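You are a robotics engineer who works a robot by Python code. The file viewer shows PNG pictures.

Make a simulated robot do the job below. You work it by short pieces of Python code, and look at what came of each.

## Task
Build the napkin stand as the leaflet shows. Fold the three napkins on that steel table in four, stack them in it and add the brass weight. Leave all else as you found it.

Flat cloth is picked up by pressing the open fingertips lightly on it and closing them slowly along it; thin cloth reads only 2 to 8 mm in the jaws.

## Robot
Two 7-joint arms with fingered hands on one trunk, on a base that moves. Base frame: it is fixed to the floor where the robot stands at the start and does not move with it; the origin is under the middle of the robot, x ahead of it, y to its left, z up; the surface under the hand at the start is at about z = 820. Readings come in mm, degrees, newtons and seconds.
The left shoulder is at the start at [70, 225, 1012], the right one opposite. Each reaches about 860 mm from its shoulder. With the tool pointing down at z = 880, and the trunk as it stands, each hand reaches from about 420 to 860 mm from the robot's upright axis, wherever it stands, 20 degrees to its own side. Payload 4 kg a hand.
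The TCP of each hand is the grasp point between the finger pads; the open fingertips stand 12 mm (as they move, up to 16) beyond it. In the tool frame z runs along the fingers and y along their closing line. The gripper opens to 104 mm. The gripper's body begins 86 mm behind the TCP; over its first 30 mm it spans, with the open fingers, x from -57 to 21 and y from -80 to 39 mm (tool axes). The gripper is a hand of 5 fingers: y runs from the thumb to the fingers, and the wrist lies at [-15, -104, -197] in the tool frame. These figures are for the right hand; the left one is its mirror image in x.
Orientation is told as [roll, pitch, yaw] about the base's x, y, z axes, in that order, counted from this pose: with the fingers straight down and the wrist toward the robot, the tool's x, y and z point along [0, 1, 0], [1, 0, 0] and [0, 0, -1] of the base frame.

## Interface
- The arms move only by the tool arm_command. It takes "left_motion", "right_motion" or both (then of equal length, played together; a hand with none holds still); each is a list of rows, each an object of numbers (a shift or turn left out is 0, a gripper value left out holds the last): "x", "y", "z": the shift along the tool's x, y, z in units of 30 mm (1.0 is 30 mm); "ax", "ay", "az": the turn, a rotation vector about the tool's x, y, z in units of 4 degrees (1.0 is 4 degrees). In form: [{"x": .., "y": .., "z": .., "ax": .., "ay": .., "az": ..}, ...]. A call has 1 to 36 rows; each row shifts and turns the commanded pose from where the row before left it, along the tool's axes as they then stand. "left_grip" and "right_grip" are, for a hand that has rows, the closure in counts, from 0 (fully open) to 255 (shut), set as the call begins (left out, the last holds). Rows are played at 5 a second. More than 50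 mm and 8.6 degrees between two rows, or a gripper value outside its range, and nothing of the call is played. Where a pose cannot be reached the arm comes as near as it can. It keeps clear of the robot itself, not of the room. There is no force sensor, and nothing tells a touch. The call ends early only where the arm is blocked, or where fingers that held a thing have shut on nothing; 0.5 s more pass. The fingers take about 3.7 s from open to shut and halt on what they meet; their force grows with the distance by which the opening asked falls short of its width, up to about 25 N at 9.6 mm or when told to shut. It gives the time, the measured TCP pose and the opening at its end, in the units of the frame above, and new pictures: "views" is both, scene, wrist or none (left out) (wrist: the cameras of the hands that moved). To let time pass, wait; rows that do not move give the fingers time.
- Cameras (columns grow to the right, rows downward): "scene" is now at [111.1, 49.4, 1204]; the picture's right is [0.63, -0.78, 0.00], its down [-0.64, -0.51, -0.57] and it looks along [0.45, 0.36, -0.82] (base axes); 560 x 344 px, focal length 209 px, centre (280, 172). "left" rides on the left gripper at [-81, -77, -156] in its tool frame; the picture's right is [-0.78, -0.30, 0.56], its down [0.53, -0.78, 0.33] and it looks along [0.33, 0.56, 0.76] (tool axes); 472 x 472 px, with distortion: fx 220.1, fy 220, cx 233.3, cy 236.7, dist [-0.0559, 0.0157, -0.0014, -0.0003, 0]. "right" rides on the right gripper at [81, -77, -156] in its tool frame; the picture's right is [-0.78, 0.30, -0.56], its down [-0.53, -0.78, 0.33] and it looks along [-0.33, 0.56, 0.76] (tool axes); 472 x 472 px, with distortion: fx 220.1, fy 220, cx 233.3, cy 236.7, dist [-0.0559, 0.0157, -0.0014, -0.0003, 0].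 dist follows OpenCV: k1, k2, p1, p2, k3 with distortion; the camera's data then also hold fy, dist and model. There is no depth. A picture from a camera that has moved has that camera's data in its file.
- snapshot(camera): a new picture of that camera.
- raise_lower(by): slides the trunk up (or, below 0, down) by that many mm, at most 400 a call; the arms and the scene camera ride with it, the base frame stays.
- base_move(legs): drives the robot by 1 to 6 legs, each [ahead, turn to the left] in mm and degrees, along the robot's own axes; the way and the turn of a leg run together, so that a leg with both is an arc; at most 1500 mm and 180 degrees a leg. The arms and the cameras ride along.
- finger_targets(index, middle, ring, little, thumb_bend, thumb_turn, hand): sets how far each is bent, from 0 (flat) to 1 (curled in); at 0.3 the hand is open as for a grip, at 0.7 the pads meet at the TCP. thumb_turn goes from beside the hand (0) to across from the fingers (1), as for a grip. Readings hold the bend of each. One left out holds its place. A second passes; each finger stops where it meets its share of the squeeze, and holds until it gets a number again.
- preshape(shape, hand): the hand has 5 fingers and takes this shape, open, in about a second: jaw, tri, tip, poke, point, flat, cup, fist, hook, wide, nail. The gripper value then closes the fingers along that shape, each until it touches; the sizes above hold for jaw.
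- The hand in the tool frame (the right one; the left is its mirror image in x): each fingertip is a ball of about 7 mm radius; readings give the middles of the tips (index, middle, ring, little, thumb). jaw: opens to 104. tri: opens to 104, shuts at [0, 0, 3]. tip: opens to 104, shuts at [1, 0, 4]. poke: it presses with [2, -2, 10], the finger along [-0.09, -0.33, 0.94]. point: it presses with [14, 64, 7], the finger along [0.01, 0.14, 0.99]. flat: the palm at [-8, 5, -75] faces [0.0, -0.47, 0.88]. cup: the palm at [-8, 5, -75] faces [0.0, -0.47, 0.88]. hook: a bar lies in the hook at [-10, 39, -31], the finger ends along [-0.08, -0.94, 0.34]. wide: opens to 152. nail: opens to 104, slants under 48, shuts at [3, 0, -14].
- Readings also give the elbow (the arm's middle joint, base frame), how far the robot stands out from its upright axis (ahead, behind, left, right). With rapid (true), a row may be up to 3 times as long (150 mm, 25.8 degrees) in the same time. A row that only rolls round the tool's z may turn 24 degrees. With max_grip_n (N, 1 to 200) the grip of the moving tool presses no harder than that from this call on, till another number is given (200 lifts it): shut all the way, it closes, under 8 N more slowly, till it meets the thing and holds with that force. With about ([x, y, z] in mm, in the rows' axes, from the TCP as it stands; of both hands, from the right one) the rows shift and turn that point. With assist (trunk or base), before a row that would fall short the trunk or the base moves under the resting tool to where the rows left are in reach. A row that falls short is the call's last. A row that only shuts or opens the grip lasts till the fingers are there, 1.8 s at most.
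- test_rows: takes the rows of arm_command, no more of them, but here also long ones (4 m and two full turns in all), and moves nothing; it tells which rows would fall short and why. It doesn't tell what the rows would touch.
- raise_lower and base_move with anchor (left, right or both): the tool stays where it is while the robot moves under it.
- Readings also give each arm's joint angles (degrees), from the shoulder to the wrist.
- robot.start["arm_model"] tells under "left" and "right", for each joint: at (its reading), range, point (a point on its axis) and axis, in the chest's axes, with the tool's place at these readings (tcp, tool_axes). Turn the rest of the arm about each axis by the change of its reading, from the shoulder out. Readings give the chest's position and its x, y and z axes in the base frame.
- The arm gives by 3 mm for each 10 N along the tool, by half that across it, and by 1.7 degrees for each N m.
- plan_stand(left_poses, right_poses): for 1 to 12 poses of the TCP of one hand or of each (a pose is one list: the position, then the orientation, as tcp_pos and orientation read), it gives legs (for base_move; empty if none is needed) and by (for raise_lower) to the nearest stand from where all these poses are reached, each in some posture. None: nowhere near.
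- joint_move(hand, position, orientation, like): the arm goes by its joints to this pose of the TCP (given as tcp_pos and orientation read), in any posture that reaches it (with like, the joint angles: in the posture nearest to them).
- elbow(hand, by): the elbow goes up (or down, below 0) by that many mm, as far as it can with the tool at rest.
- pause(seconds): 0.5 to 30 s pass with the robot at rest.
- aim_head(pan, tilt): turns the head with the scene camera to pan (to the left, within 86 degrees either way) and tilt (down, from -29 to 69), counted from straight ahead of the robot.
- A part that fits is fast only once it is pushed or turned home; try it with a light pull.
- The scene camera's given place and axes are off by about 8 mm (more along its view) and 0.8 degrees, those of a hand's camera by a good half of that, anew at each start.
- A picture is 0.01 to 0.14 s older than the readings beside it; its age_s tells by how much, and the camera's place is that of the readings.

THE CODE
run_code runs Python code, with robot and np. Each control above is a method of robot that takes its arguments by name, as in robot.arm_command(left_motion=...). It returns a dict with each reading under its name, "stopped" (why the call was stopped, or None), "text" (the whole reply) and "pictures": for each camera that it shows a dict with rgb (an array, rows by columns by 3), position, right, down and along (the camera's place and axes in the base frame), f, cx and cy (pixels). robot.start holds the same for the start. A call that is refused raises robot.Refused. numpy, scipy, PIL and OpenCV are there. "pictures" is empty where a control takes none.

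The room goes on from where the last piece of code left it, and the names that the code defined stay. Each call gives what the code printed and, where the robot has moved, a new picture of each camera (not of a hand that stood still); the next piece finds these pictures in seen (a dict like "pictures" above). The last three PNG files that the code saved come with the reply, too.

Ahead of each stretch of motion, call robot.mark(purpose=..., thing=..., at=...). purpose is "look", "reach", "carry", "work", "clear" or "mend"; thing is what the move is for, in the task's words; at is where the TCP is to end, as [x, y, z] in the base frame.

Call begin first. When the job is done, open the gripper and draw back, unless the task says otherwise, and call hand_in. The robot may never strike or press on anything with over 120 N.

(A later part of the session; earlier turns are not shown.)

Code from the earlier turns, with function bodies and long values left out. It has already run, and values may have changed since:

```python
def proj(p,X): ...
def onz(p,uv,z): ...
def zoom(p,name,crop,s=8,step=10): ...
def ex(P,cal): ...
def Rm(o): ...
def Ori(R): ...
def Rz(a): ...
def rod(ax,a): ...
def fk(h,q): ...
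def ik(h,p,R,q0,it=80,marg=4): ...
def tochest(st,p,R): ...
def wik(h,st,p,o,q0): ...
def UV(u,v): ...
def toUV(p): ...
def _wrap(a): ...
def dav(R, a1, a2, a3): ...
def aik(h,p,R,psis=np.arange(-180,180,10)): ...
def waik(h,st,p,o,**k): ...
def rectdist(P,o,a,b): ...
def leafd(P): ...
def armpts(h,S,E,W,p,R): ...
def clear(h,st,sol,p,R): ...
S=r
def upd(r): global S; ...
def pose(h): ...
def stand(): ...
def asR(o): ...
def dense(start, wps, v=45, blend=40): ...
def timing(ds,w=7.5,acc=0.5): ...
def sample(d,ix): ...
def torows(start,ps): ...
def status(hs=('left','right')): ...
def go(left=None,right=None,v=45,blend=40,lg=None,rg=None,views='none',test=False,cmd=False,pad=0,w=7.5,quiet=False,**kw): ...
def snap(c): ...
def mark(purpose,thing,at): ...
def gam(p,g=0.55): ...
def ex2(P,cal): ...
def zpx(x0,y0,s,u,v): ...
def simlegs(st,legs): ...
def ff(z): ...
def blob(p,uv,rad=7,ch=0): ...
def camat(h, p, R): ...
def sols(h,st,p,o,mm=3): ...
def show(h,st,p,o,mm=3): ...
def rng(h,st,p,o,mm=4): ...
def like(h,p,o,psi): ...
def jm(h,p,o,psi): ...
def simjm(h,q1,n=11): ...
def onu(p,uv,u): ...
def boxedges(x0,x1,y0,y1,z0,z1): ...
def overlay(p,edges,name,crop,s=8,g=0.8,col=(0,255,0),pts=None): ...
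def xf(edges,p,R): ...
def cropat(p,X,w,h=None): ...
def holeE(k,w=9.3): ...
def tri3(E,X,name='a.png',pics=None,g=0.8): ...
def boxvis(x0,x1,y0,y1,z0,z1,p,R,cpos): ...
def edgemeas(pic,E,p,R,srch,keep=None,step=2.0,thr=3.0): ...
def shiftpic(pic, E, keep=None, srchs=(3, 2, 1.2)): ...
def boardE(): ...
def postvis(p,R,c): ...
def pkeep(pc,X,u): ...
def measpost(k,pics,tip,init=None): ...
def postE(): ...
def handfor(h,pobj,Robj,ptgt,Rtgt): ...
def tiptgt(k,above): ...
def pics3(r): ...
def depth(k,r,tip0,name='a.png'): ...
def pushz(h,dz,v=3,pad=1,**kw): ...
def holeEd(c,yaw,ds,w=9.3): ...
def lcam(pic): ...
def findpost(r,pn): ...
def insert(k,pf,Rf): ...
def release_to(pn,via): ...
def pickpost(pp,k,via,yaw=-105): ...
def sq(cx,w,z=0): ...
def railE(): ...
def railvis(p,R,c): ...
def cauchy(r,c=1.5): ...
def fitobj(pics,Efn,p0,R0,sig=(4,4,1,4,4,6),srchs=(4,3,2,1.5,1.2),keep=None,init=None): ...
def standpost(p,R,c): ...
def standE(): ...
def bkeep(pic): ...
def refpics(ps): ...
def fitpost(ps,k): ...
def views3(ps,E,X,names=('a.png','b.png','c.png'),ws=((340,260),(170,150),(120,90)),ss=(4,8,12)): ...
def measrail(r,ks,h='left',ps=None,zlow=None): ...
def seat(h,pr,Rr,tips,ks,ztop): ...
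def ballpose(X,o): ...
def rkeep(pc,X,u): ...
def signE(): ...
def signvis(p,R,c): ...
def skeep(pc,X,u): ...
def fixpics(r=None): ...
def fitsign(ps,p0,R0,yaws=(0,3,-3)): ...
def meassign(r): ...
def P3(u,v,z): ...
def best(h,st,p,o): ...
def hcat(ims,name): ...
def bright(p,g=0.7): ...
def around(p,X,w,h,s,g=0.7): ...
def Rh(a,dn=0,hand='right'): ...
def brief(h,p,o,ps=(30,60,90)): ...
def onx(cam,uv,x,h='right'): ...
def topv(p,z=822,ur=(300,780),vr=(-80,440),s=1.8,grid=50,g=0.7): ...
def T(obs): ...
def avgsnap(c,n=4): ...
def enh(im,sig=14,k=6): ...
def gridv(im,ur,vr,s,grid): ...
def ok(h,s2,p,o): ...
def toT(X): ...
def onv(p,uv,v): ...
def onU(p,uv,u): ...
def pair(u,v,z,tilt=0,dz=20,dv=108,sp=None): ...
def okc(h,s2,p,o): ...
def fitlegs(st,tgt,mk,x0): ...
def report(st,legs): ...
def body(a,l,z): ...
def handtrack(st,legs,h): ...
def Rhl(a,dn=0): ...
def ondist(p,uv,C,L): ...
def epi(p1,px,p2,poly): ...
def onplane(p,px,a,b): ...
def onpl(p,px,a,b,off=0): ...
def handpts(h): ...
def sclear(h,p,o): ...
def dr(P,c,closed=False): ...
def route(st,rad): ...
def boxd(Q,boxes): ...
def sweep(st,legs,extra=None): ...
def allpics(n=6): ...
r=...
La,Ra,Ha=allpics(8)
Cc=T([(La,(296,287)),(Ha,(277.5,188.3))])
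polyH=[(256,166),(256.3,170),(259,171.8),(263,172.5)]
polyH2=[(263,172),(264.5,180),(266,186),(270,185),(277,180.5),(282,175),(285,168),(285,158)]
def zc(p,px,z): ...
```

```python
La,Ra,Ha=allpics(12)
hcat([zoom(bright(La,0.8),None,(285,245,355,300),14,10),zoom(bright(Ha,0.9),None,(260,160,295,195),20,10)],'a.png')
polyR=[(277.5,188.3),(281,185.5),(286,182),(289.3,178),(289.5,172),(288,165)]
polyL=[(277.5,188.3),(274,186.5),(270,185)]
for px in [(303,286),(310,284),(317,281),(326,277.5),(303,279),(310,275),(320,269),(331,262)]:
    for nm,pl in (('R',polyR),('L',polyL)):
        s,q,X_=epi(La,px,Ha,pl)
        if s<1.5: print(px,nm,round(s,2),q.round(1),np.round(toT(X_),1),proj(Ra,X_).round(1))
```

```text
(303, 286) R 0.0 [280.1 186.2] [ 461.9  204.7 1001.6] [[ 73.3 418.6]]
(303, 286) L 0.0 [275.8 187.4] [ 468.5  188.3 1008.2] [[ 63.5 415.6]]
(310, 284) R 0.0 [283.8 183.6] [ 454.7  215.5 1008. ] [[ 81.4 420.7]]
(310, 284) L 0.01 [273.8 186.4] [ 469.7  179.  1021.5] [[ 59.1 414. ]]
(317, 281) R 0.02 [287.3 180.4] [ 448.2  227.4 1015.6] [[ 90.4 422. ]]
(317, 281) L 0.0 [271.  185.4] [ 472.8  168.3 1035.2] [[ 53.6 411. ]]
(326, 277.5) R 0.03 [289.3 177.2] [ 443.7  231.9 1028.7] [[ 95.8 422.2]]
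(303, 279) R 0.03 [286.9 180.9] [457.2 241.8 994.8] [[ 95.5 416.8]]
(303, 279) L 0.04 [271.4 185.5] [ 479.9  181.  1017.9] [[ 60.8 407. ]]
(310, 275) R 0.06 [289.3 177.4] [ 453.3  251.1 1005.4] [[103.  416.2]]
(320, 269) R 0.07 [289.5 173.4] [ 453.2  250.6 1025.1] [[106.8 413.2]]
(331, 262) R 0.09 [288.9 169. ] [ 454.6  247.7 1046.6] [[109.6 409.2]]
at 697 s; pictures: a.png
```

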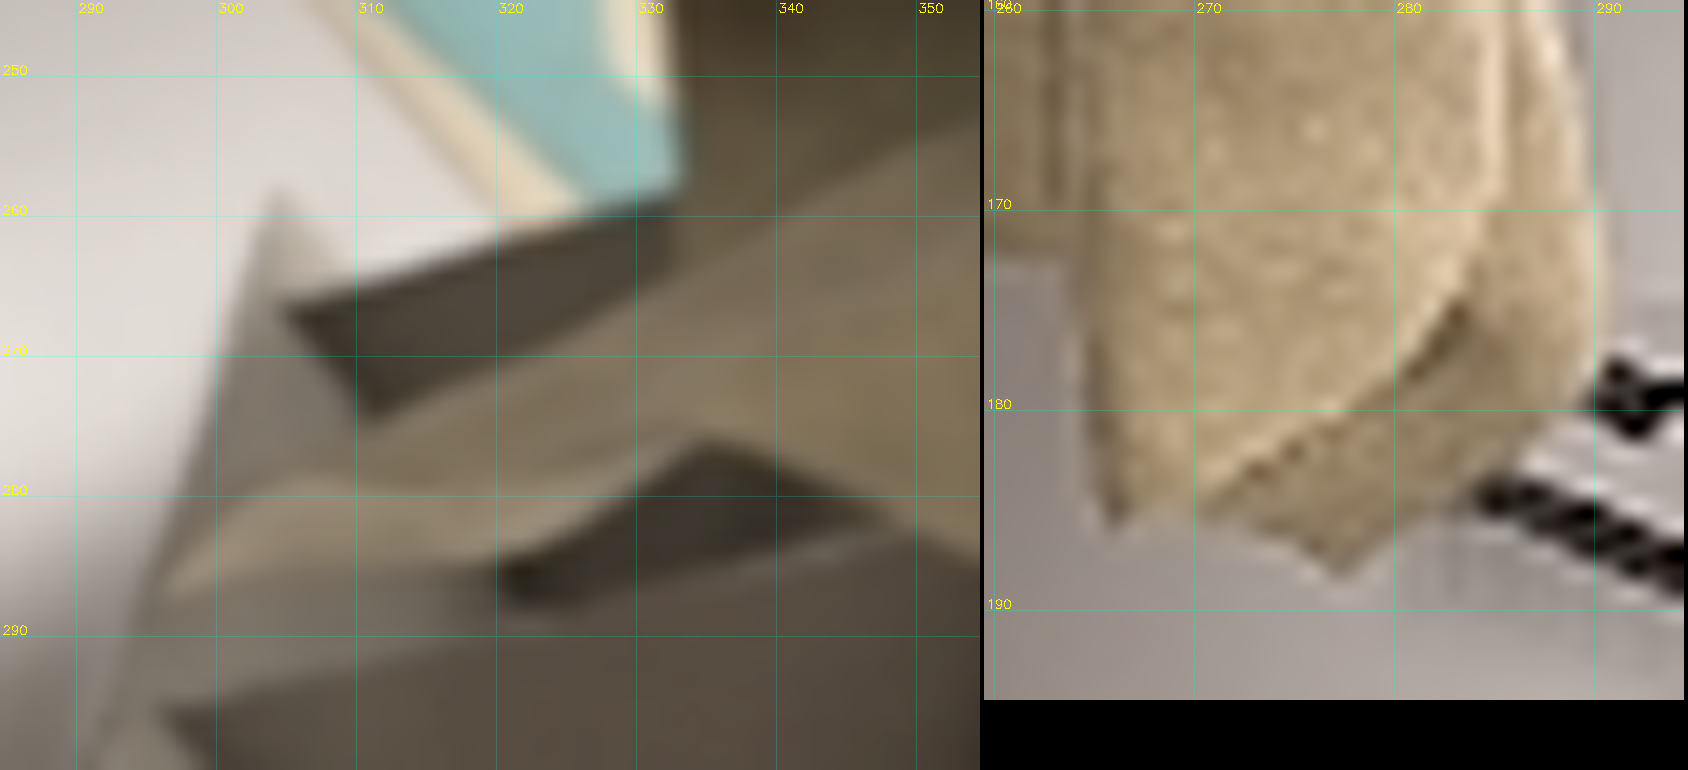

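```python
Rp=Rhl(-129,8)
Pp=np.array(P3(468,199,1007.5)); tcp=Pp-4*Rp[:,2]
mark('reach','cream napkin',tcp)
r=go(left=[(tcp-55*Rp[:,2]-[0,0,4],Rp),(tcp,Rp,20)],v=32,blend=25,views='both',cmd=True)
La,Ra,Ha=allpics(4)
hcat([around(Ha,Pp,70,70,9,0.8),around(La,Pp,130,130,5),around(Ra,Pp,100,100,6)],'a.png')
```

```text
left [726.3, 361.6, 1008.0] [-82.0, -0.1, -39.2] w 36.7 q [ -8.   2.  -2. 112.  32. -23.  56.] E [719.0, 882.0, 965.0]
stand [ 477.5  875.6  -78.  1294.5] t 699.4 stopped None
  err left [-0.7  0.4 -0.1] [-0.1 -0.1 -0.2]
at 699 s; pictures: scene, left, a.png
```

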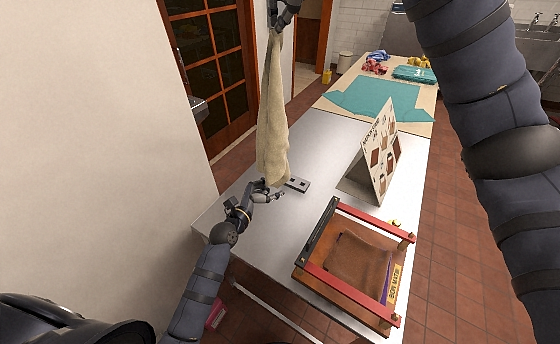

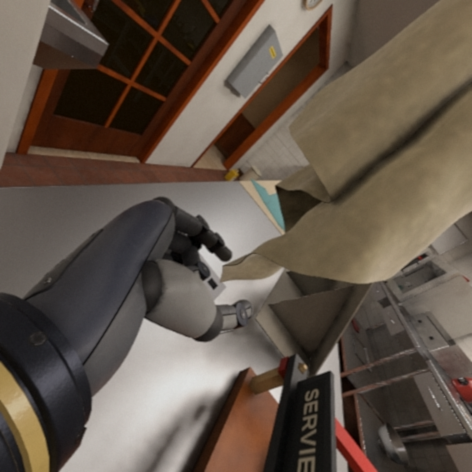

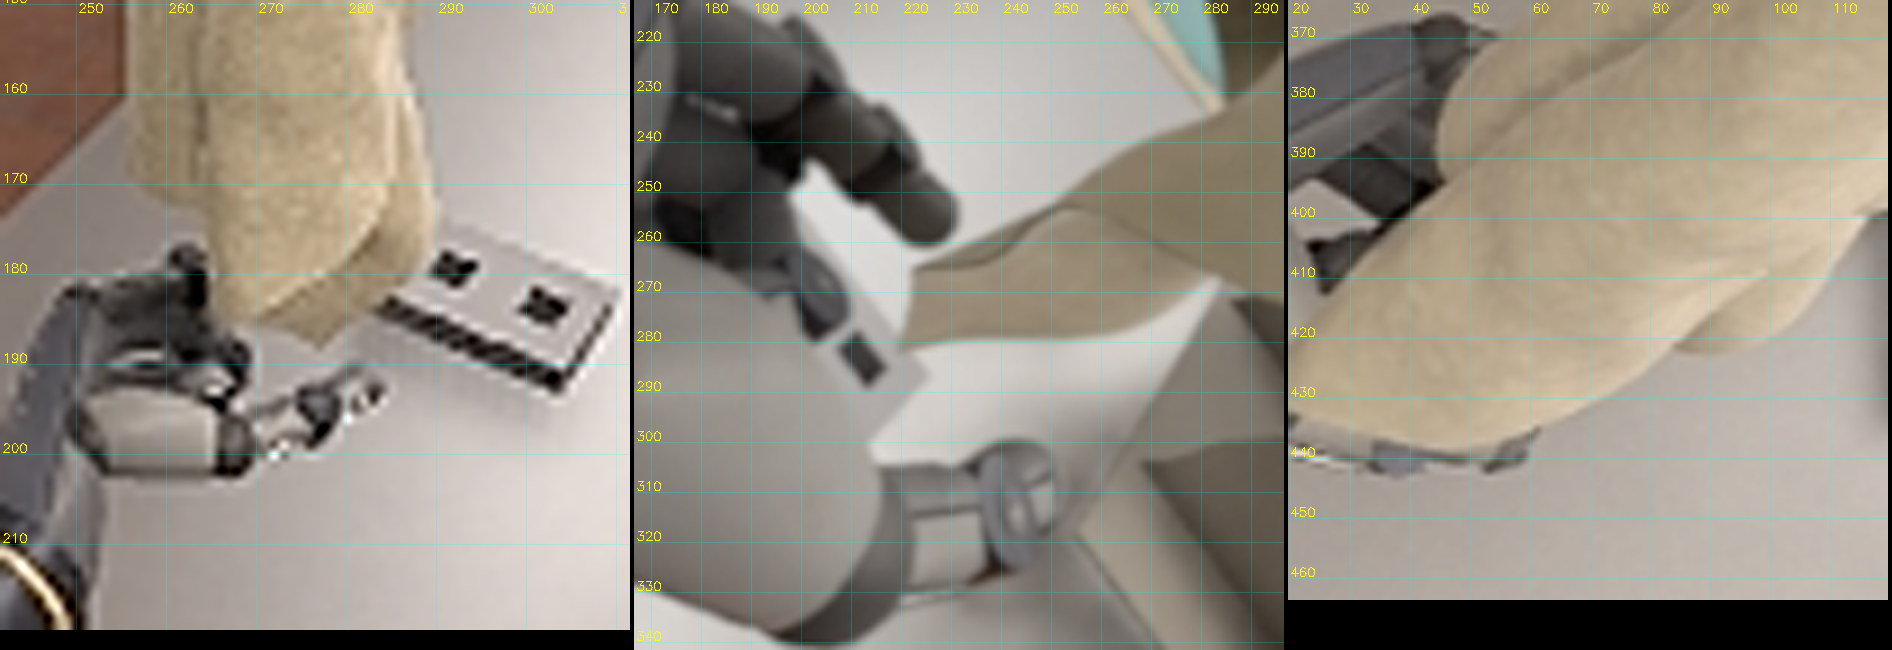

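```python
X=T([(La,(219,282)),(Ha,(277,188))])
p_,R_=pose('left'); d=R_.T@(X-p_); print('corner in tool',d.round(1))
hcat([zoom(bright(La,0.7),None,(250,20,472,290),4,20)],'b.png')
if 9<d[0]<20 and abs(d[1])<12 and -2<d[2]<12:
    mark('work','cream napkin',p_)
    r=upd(robot.arm_command(left_motion=[{'x':0}]*6,left_grip=255,max_grip_n=7.5,views='both')); status()
    Lc,Rc,Hc=fixpics(r)
    hcat([around(Hc,Pp,70,70,9,0.8),around(Lc,Pp,130,130,5)],'a.png')
```

```text
u,v,z [471.7 200.6] 991.3 [[-0.14, 0.51], [-0.04, -0.14]]
corner in tool [16.2  4.7  5.4]
left [726.7, 361.8, 1008.2] [-82.1, -0.1, -39.2] w 0.0 q [ -8.   2.  -2. 112.  32. -23.  56.] E [719.0, 882.0, 965.0]
right [723.5, 352.5, 1440.4] [0.2, -28.0, -30.0] w 4.6 q [ 95.   1. -42.  81.  58. -78.  22.] E [346.0, 441.0, 1336.0]
stand [ 477.6  875.5  -78.  1294.5] t 702.2 stopped None
at 702 s; pictures: scene, left, b.png, a.png
```

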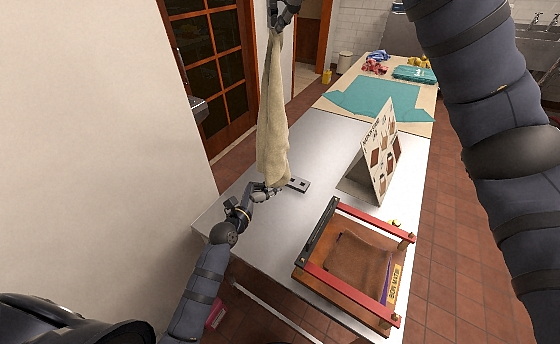

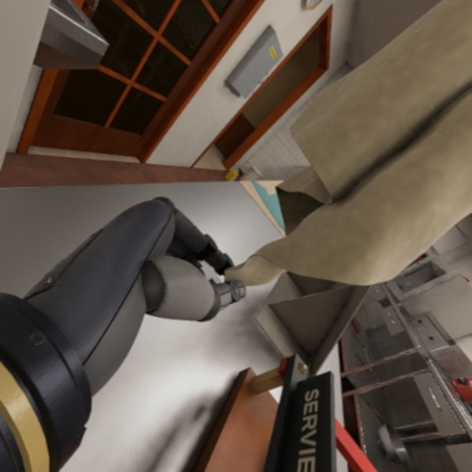

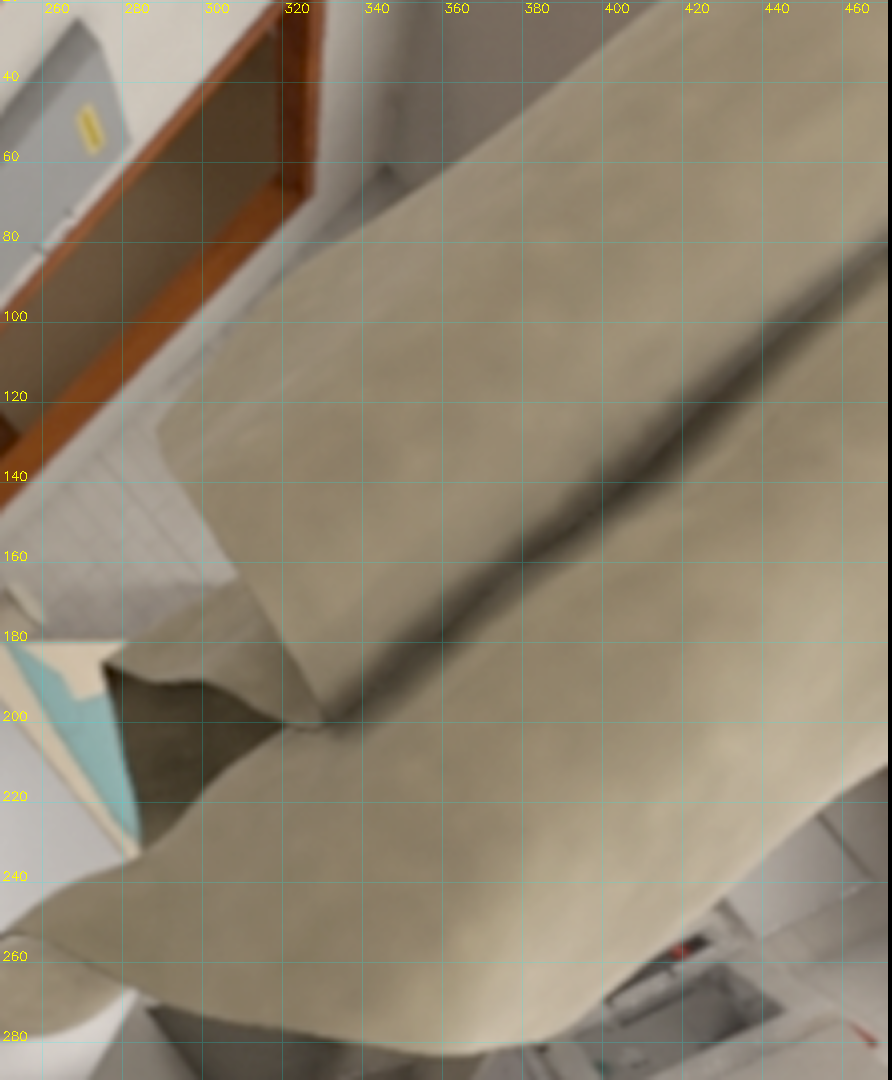

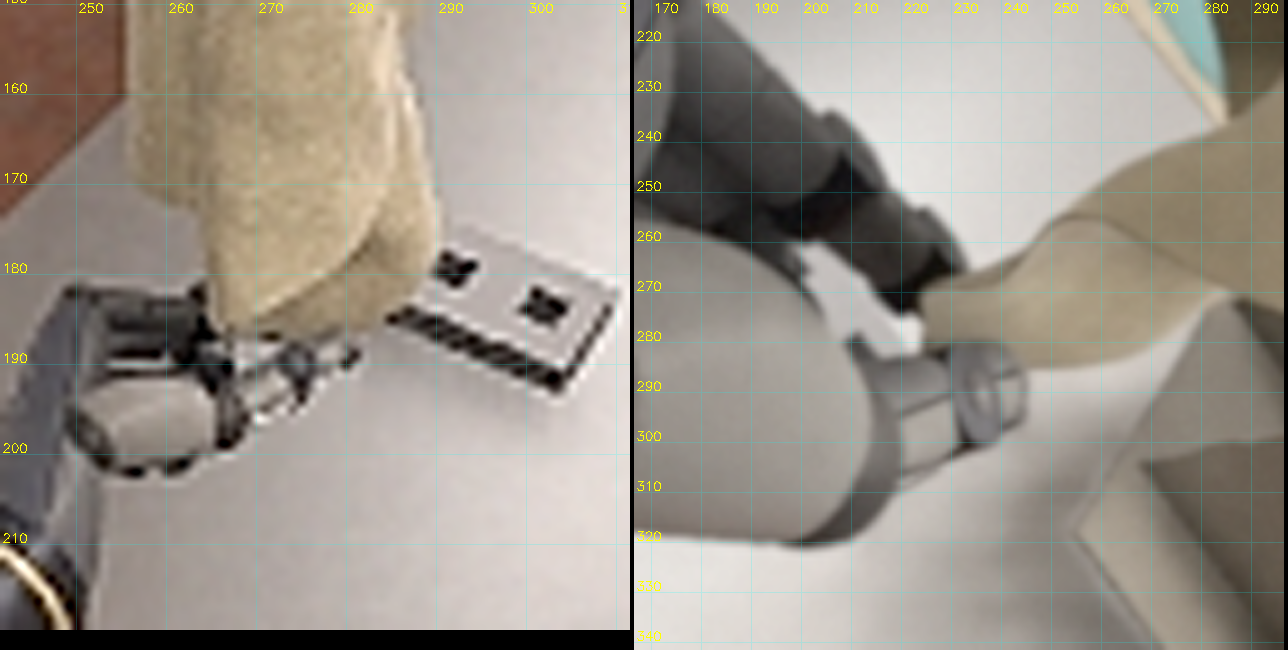

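```python
L_=[(P3(570,105,1068),Rhl(-132,32)),(P3(675,65,1165),Rhl(-135,58))]
R_=[(P3(458,345,1375),[0,-26,-50]),(P3(445,415,1230),[0,-22,-60])]
print([round(np.linalg.norm(np.array(a[0])-b[0])) for a,b in zip(L_,R_)])
mark('work','cream napkin',L_[-1][0])
r=go(left=L_,right=R_,v=28,blend=70,views='both',pad=3,cmd=True)
if r:
    La,Ra,Ha=allpics(4)
    hcat([zoom(bright(Ha,0.8),None,(170,80,350,220),5,10),zoom(bright(Lc,0.7),None,(200,100,472,340),3,20)] if False else [zoom(bright(Ha,0.8),None,(170,80,350,220),5,10),zoom(bright(La,0.7),None,(200,100,472,340),3,20)],'a.png')
    hcat([zoom(bright(Ra,0.7),None,(0,200,280,440),4,20)],'b.png')
```

```text
[405, 424]
left [942.0, 474.9, 1164.7] [-31.9, 0.0, -45.2] w 0.0 q [  9.  58.  18. 126.  58. -86.  66.] E [999.0, 870.0, 1131.0]
right [683.1, 145.1, 1230.1] [0.0, -22.1, -59.9] w 4.6 q [ 81.   2. -55.  60.  33. -63.  32.] E [342.0, 440.0, 1254.0]
stand [ 477.8  875.3  -78.  1294.3] t 705.6 stopped None
  err left [ 0.4 -0.2 -0.3] [ 0.1 -0.1 -0.2]
  err right [-1.2  0.5  0.1] [-0.1 -0.1  0.1]
at 706 s; pictures: scene, right, left, a.png, b.png
```

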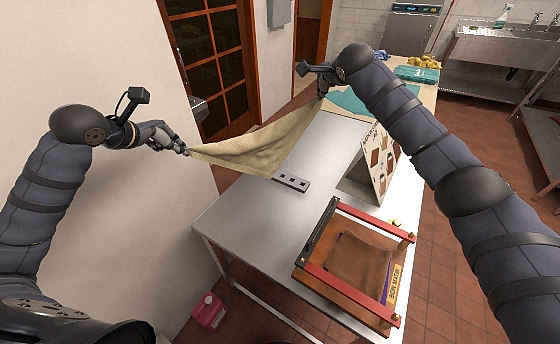

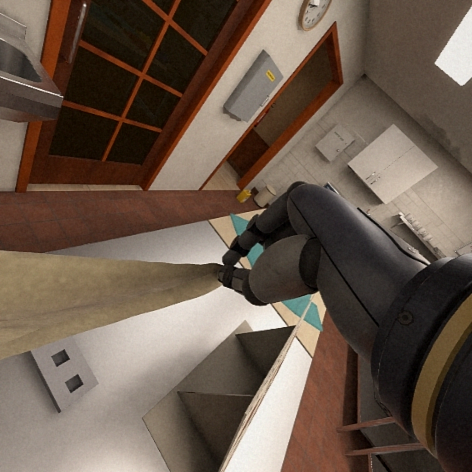

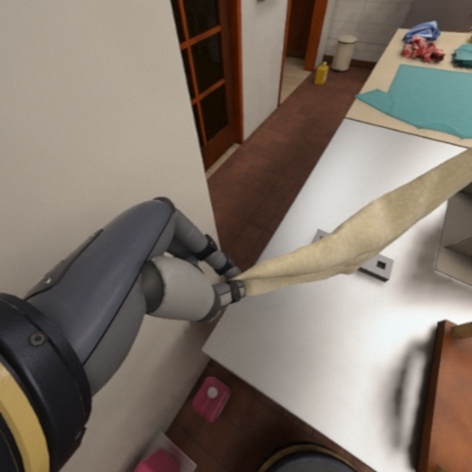

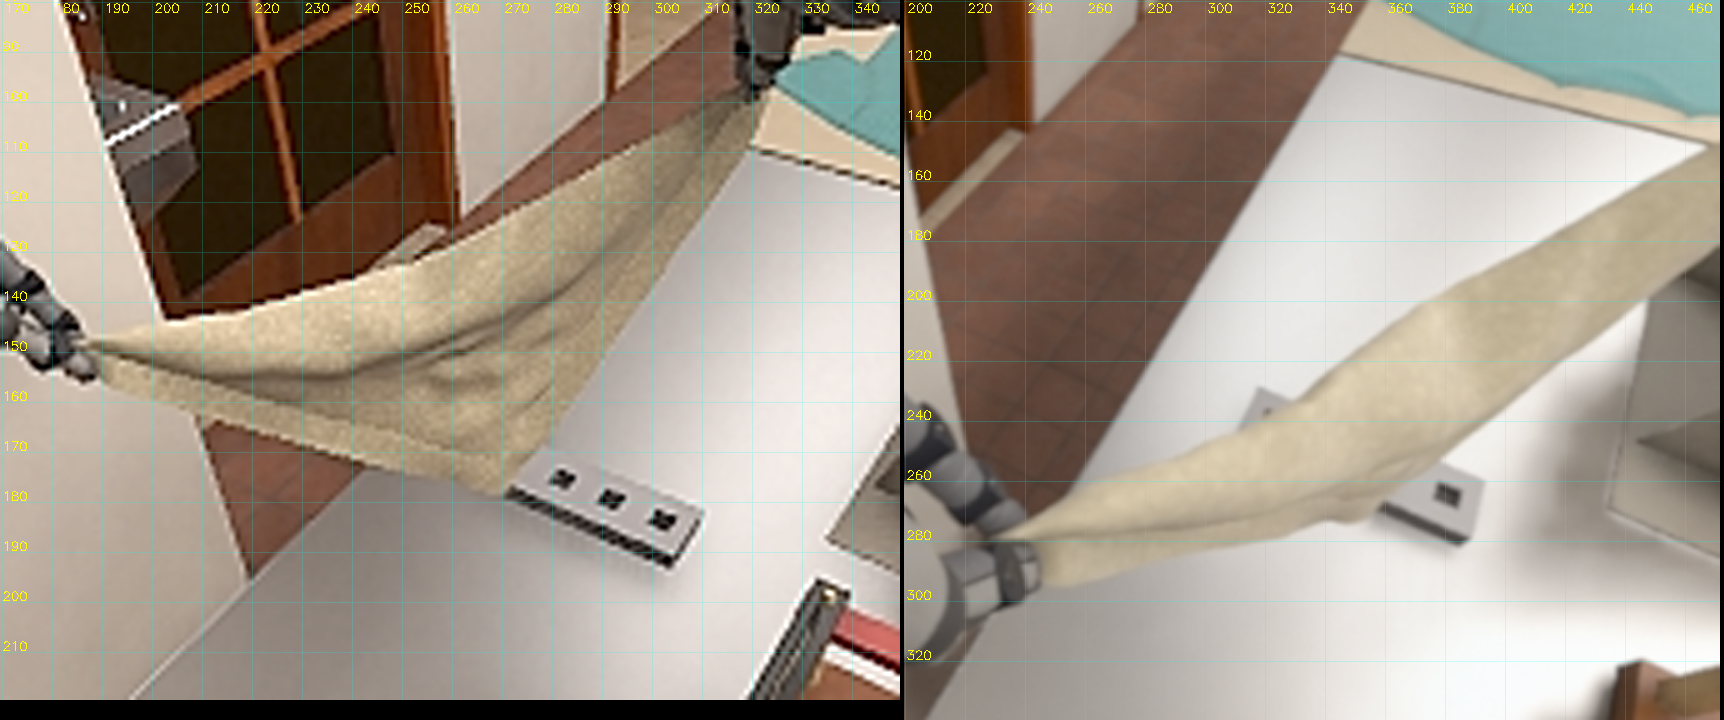

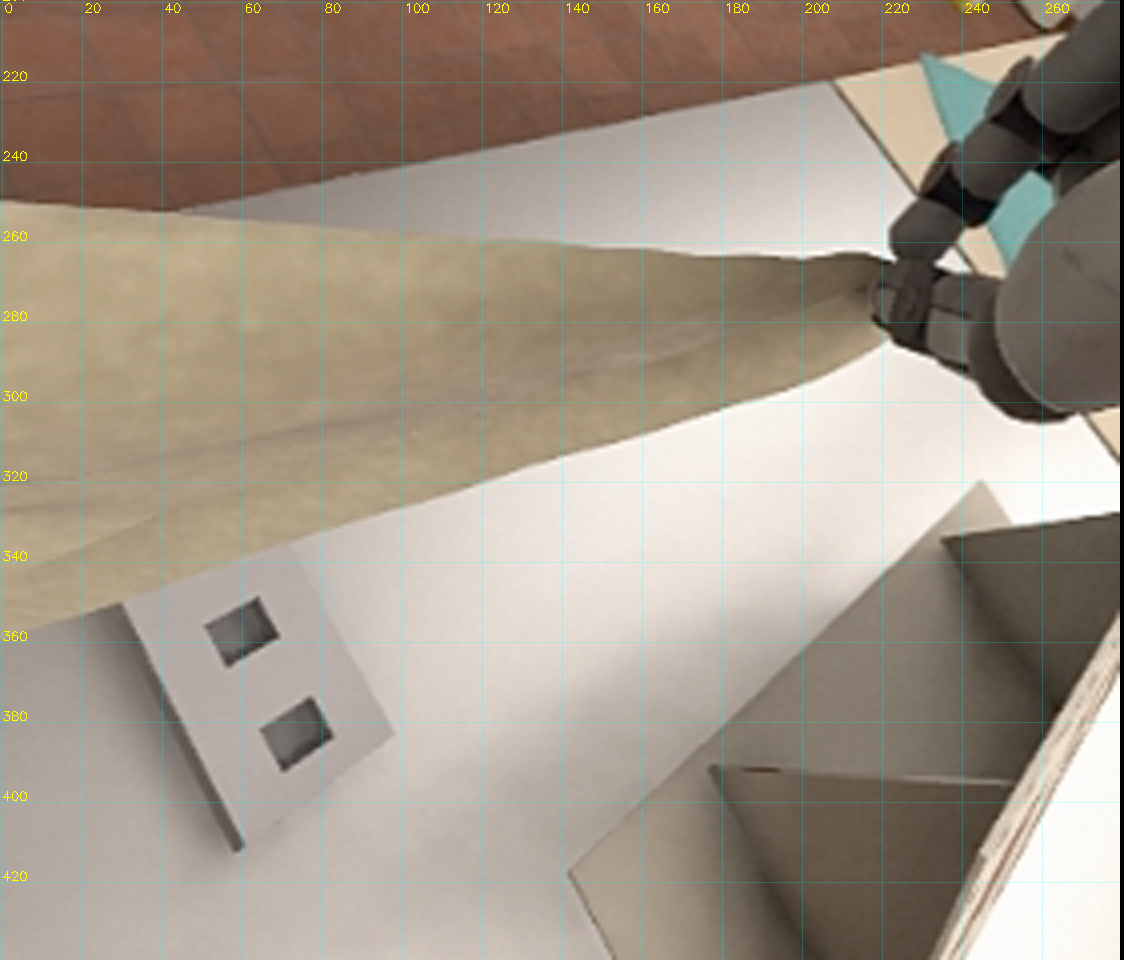

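```python
L_=[(P3(738,218,1118),Rhl(-143,76)),(P3(740,183,1064),Rhl(-146,78),24),(P3(740,96,987),Rhl(-148,78),24),(P3(738,24,900),Rhl(-148,78),24),(P3(730,-8,852),Rhl(-148,76),24)]
R_=[(P3(390,468,1138),[0,-20,-60]),(P3(388,428,1087),[0,-17,-62],24),(P3(386,338,1020),[0,-12,-64],24),(P3(385,262,975),[0,-10,-66],24),(P3(385,218,955),[0,-10,-68],24)]
st=stand()
for a,b in zip(L_,R_): print(round(np.linalg.norm(np.array(a[0])-b[0])),best('left',st,a[0],a[1]),round(sclear('right',b[0],b[1])))
brief('right',R_[-1][0],R_[-1][1],(0,30,60,90))
mark('work','cream napkin',L_[-1][0])
r=go(left=L_[:2],right=R_[:2],v=34,blend=30,cmd=True,test=True)
print(np.round(toT(np.array(S['right_elbow']))))
```

```text
429 d=494 -20:19 0:19 20:19 40:19 60:19 80:19 100:19 120:19 236
429 d=472 -20:18 0:18 20:18 40:18 60:18 80:18 100:18 177
430 d=427 -20:18 0:18 20:18 40:18 60:18 80:18 100:18 79
432 d=418 -20:20 0:20 20:20 40:20 60:20 80:20 100:20 120:20 46
425 d=428 -20:27 0:27 20:27 40:27 60:27 80:27 100:27 120:27 36
right d 452 0 q[18, -12, -32, 98, -18, -76, 21] Ez995 | 30 q[33, 4, -52, 98, -4, -80, 45] Ez1023 | 60 q[53, 14, -76, 98, 11, -79, 68] Ez1101 | 90 q[75, 15, -102, 98, 25, -71, 91] Ez1207
rows 9 TEST: every row is in reach
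left fingertips at the last pose, as now bent (base frame): [[997.0, 348.0, 1060.0], [1012.0, 365.0, 1120.0], [1026.0, 377.0, 1123.0], [1036.0, 385.0, 1125.0], [991.0, 359.0, 1060.0]]
right fingertips at the last pose, as now bent (base frame): [[631.0, 131.0, 1086.0], [609.0, 150.0, 1143.0], [592.0, 146.0, 1149.0], [580.0, 143.0, 1152.0], [623.0, 143.0, 1083.0]]
[  80.  148. 1254.]
at 706 s; pictures: scene
```

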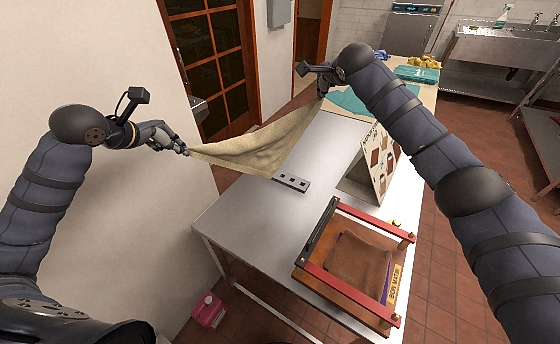

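```python
r=upd(robot.elbow(hand='right',by=85)); status(('right',))
r=go(left=L_,right=R_,v=34,blend=45,cmd=True,views='both')
if r:
    La,Ra,Ha=allpics(6)
    print(np.round(toT(np.array(S['right_elbow']))))
    hcat([topv(Ha,822,(330,800),(-80,440),1.25,g=0.8),topv(La,822,(330,800),(-80,440),1.25),topv(Ra,822,(330,800),(-80,440),1.25)],'a.png')
```

```text
right [683.4, 145.9, 1230.6] [0.0, -22.2, -59.9] w 4.6 q [ 97.   8. -87.  60.  54. -50.  47.] E [313.9, 435.0, 1335.0]
stand [ 477.6  876.1  -78.  1294.5] t 707.0 stopped None
left [1002.3, 543.8, 852.5] [-14.0, 0.1, -58.0] w 0.0 q [-24.  63.  -2. 104.  40. -35.  49.] E [990.0, 956.0, 1149.0]
right [639.7, 346.7, 954.8] [0.2, -9.9, -68.0] w 4.6 q [ 71.  15. -97.  98.  22. -73.  87.] E [269.0, 448.0, 1187.0]
stand [ 477.8  875.4  -78.  1294.9] t 711.9 stopped None
  err left [0.  0.4 0.5] [ 0.1  0.1 -0. ]
  err right [-0.6  0.9 -0.2] [ 0.2 -0.1  0. ]
[   7.  146. 1187.]
at 712 s; pictures: scene, right, left, a.png
```

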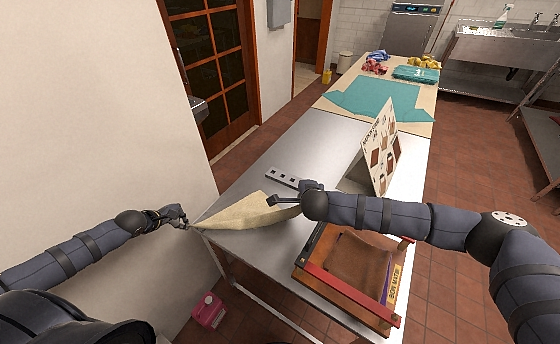

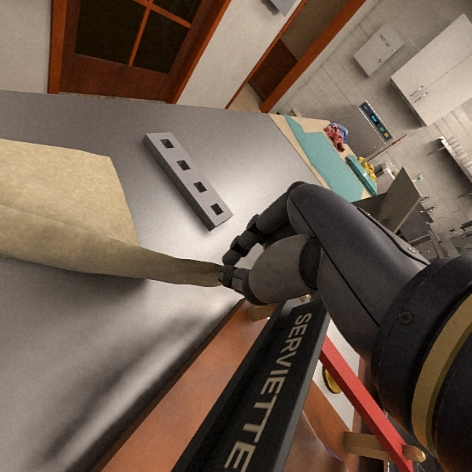

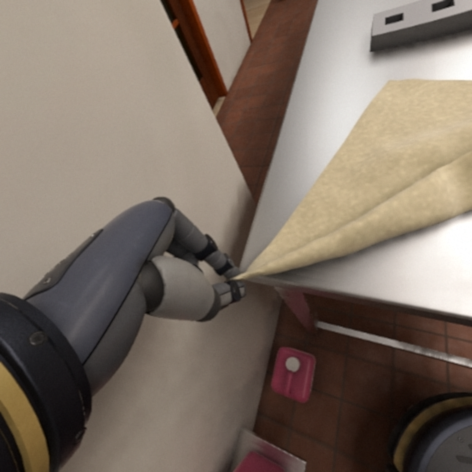

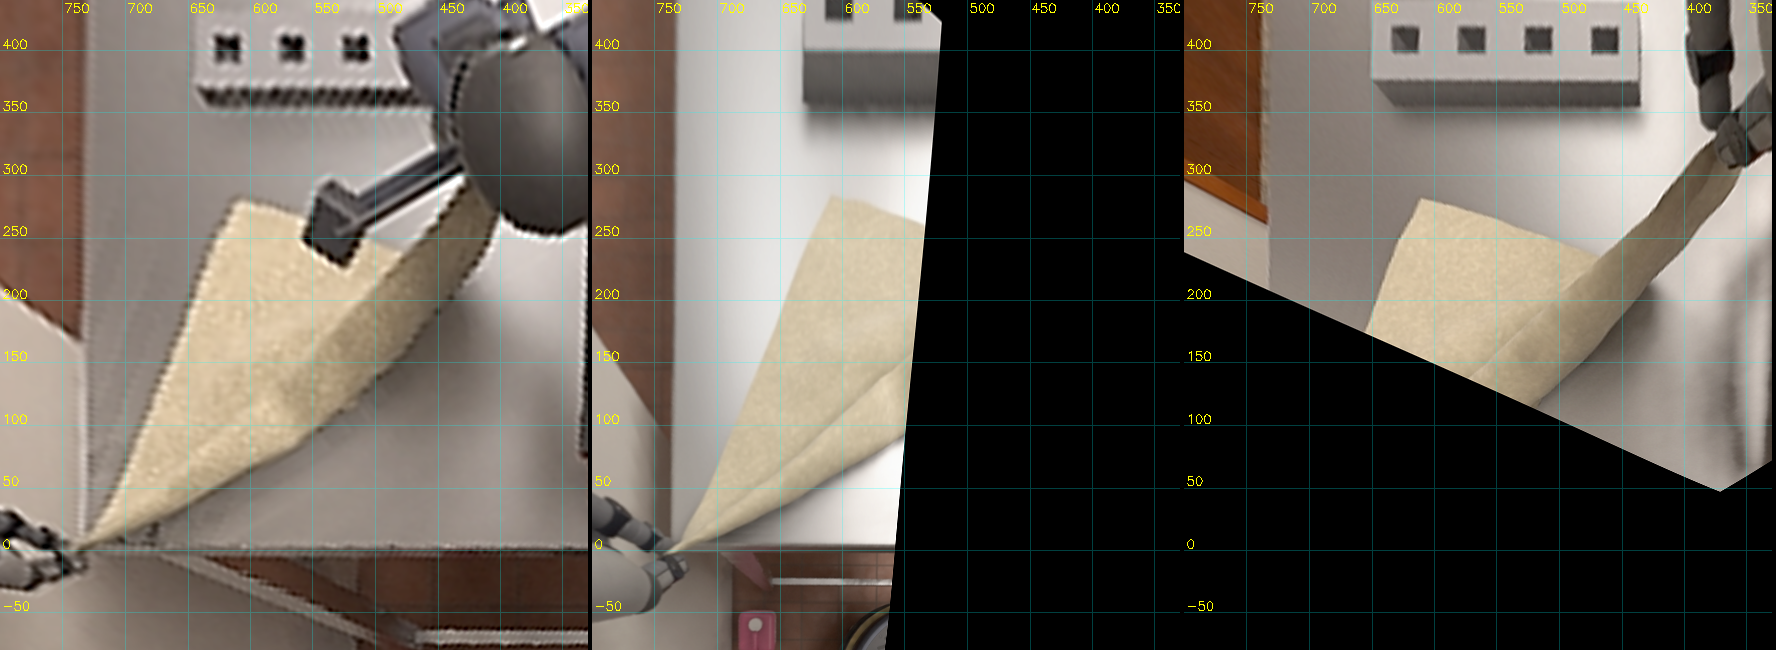

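```python
La,Ra,Ha=allpics(12)
z1=zoom(bright(La,1.0),None,(230,60,472,300),4,1000); z2=zoom(bright(Ra,0.8),None,(0,120,240,310),4,1000)
hcat([z1,z2],'a.png')
hcat([enh(z1,20,7),enh(z2,20,7)],'b.png')
T([(La,(387.5,80)),(Ra,(110.5,157))])
```

```text
u,v,z [609.9 283.2] 822.1 [[0.1, 0.26], [0.09, -0.21]]
at 712 s; pictures: a.png, b.png
```

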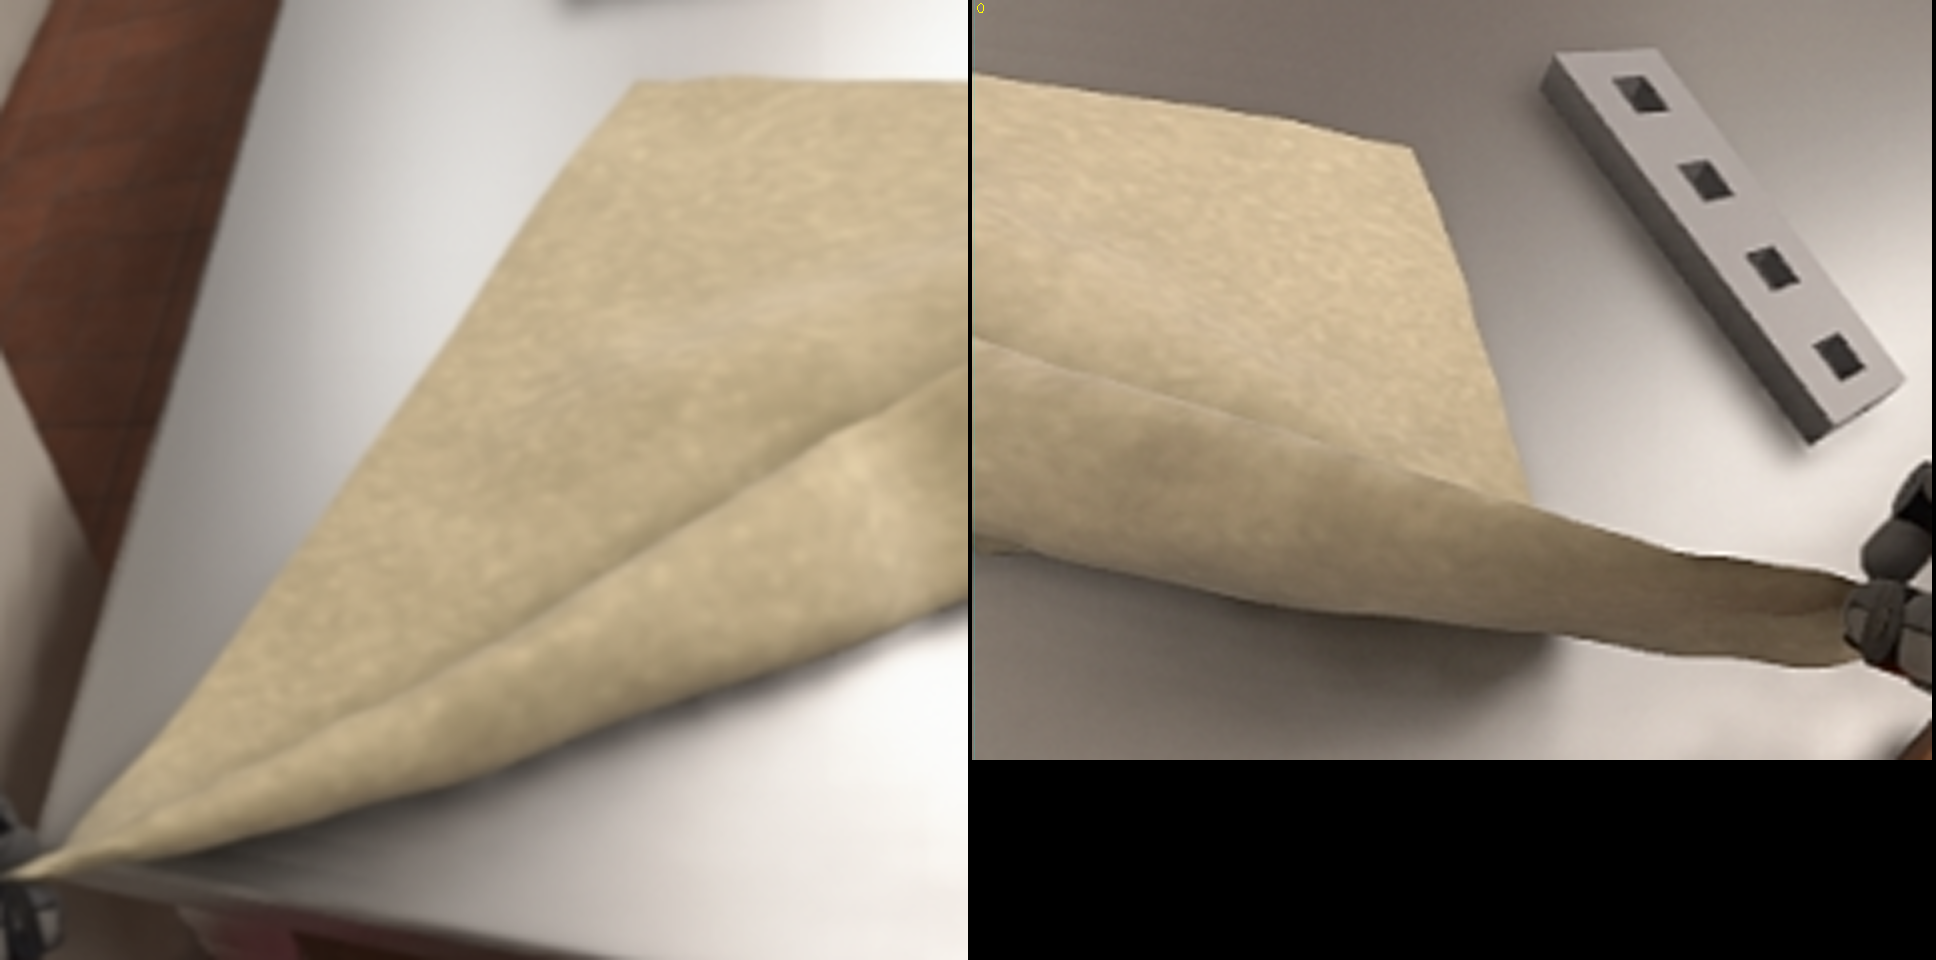

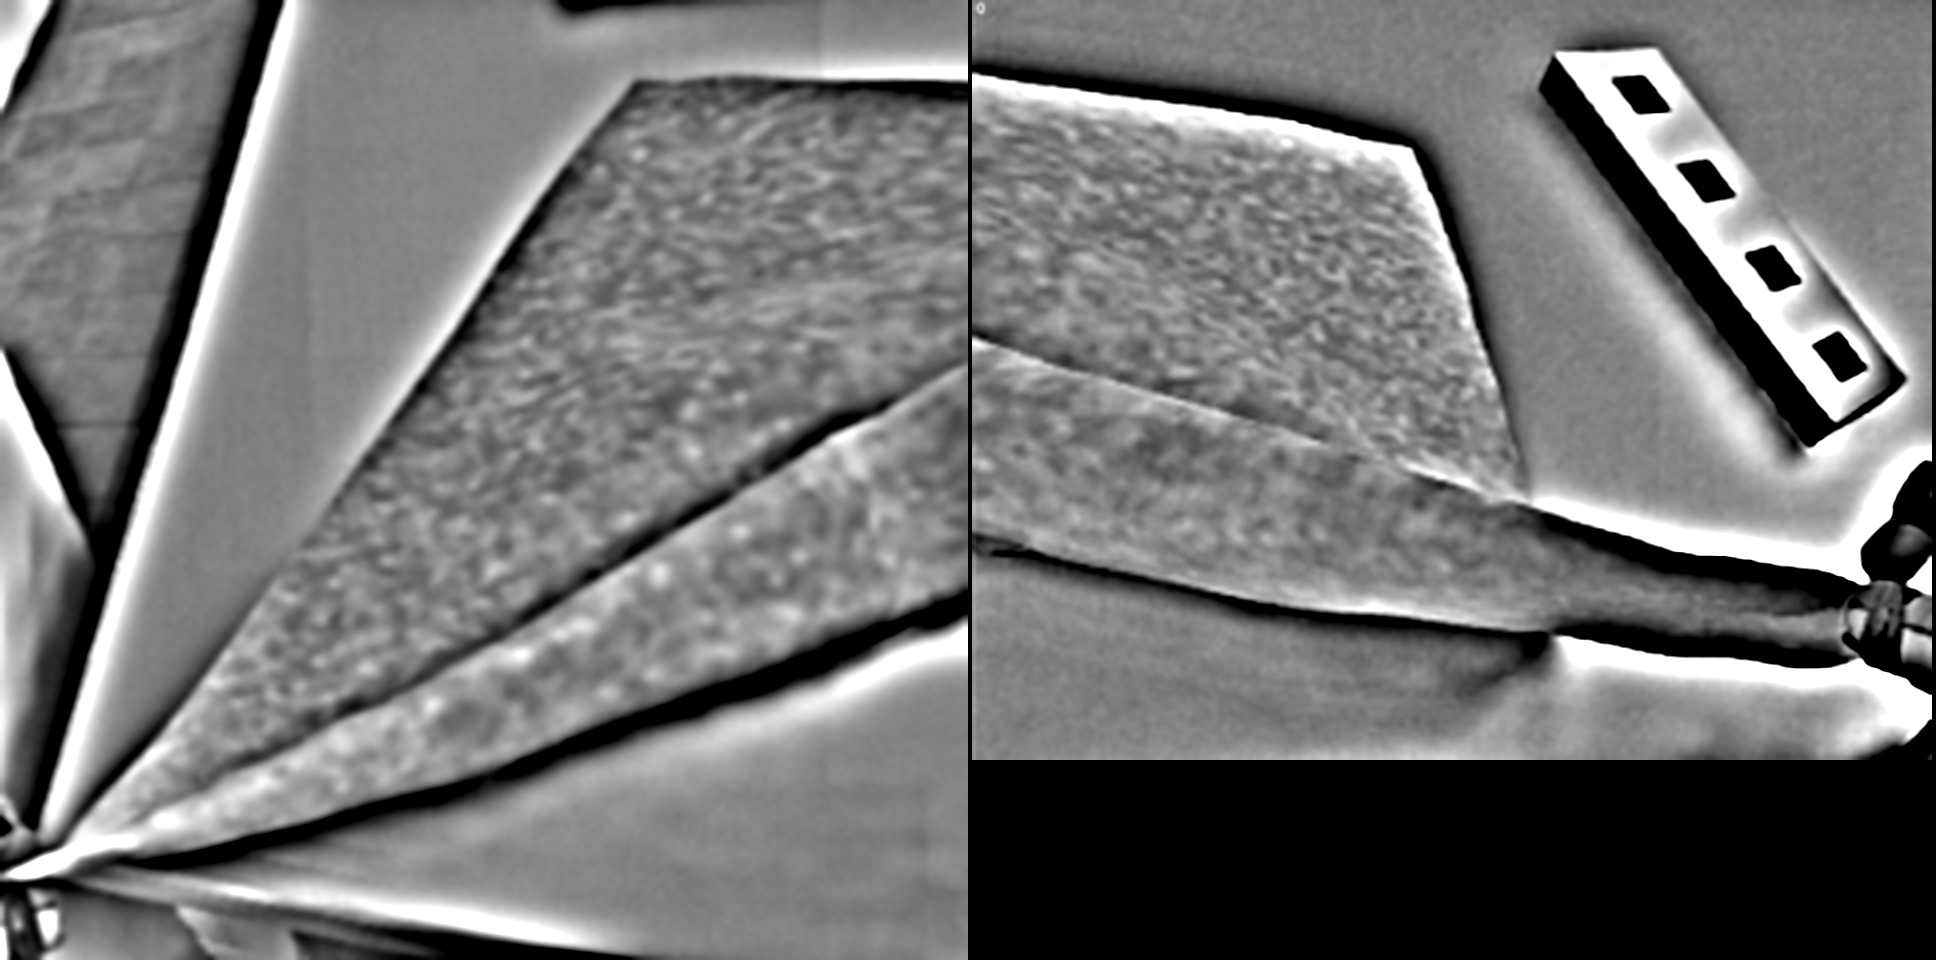

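```python
tgt=P3(616,256,872)
print(best('left',stand(),P3(616,256,832),[0,0,-115]))
mark('reach','cream napkin',P3(616,256,832))
r=go(left=[(P3(733,-12,864),Rhl(-148,76),4),(P3(722,20,925),[-8,0,-65],26),(P3(645,205,925),[0,0,-102]),(tgt,[0,0,-112],25)],v=42,blend=35,lg=186,cmd=True,views='both')
La,Ra,Ha=allpics(8)
z1=around(La,P3(600,255,822),200,200,4,0.9)
hcat([z1,enh(z1,25,8)],'a.png')
hcat([topv(Ha,822,(330,800),(-80,440),1.3,g=0.8),topv(La,822,(500,700),(150,340),3.6,grid=20,g=0.9),topv(Ra,822,(540,680),(180,340),3.6,grid=20,g=0.8)],'b.png')
```

```text
d=585 -20:129 0:129 20:129 40:129 60:129 80:122 100:112 120:116
left [866.6, 290.4, 872.0] [0.0, 0.1, -112.1] w 29.2 q [ 42.  33. -39.  64.  62. -54. -25.] E [918.0, 691.0, 1094.0]
stand [ 477.8  875.7  -78.  1294.9] t 715.5 stopped None
  err left [-0.9  1.   0. ] [ 0.1 -0.  -0.1]
at 715 s; pictures: scene, left, a.png, b.png
```

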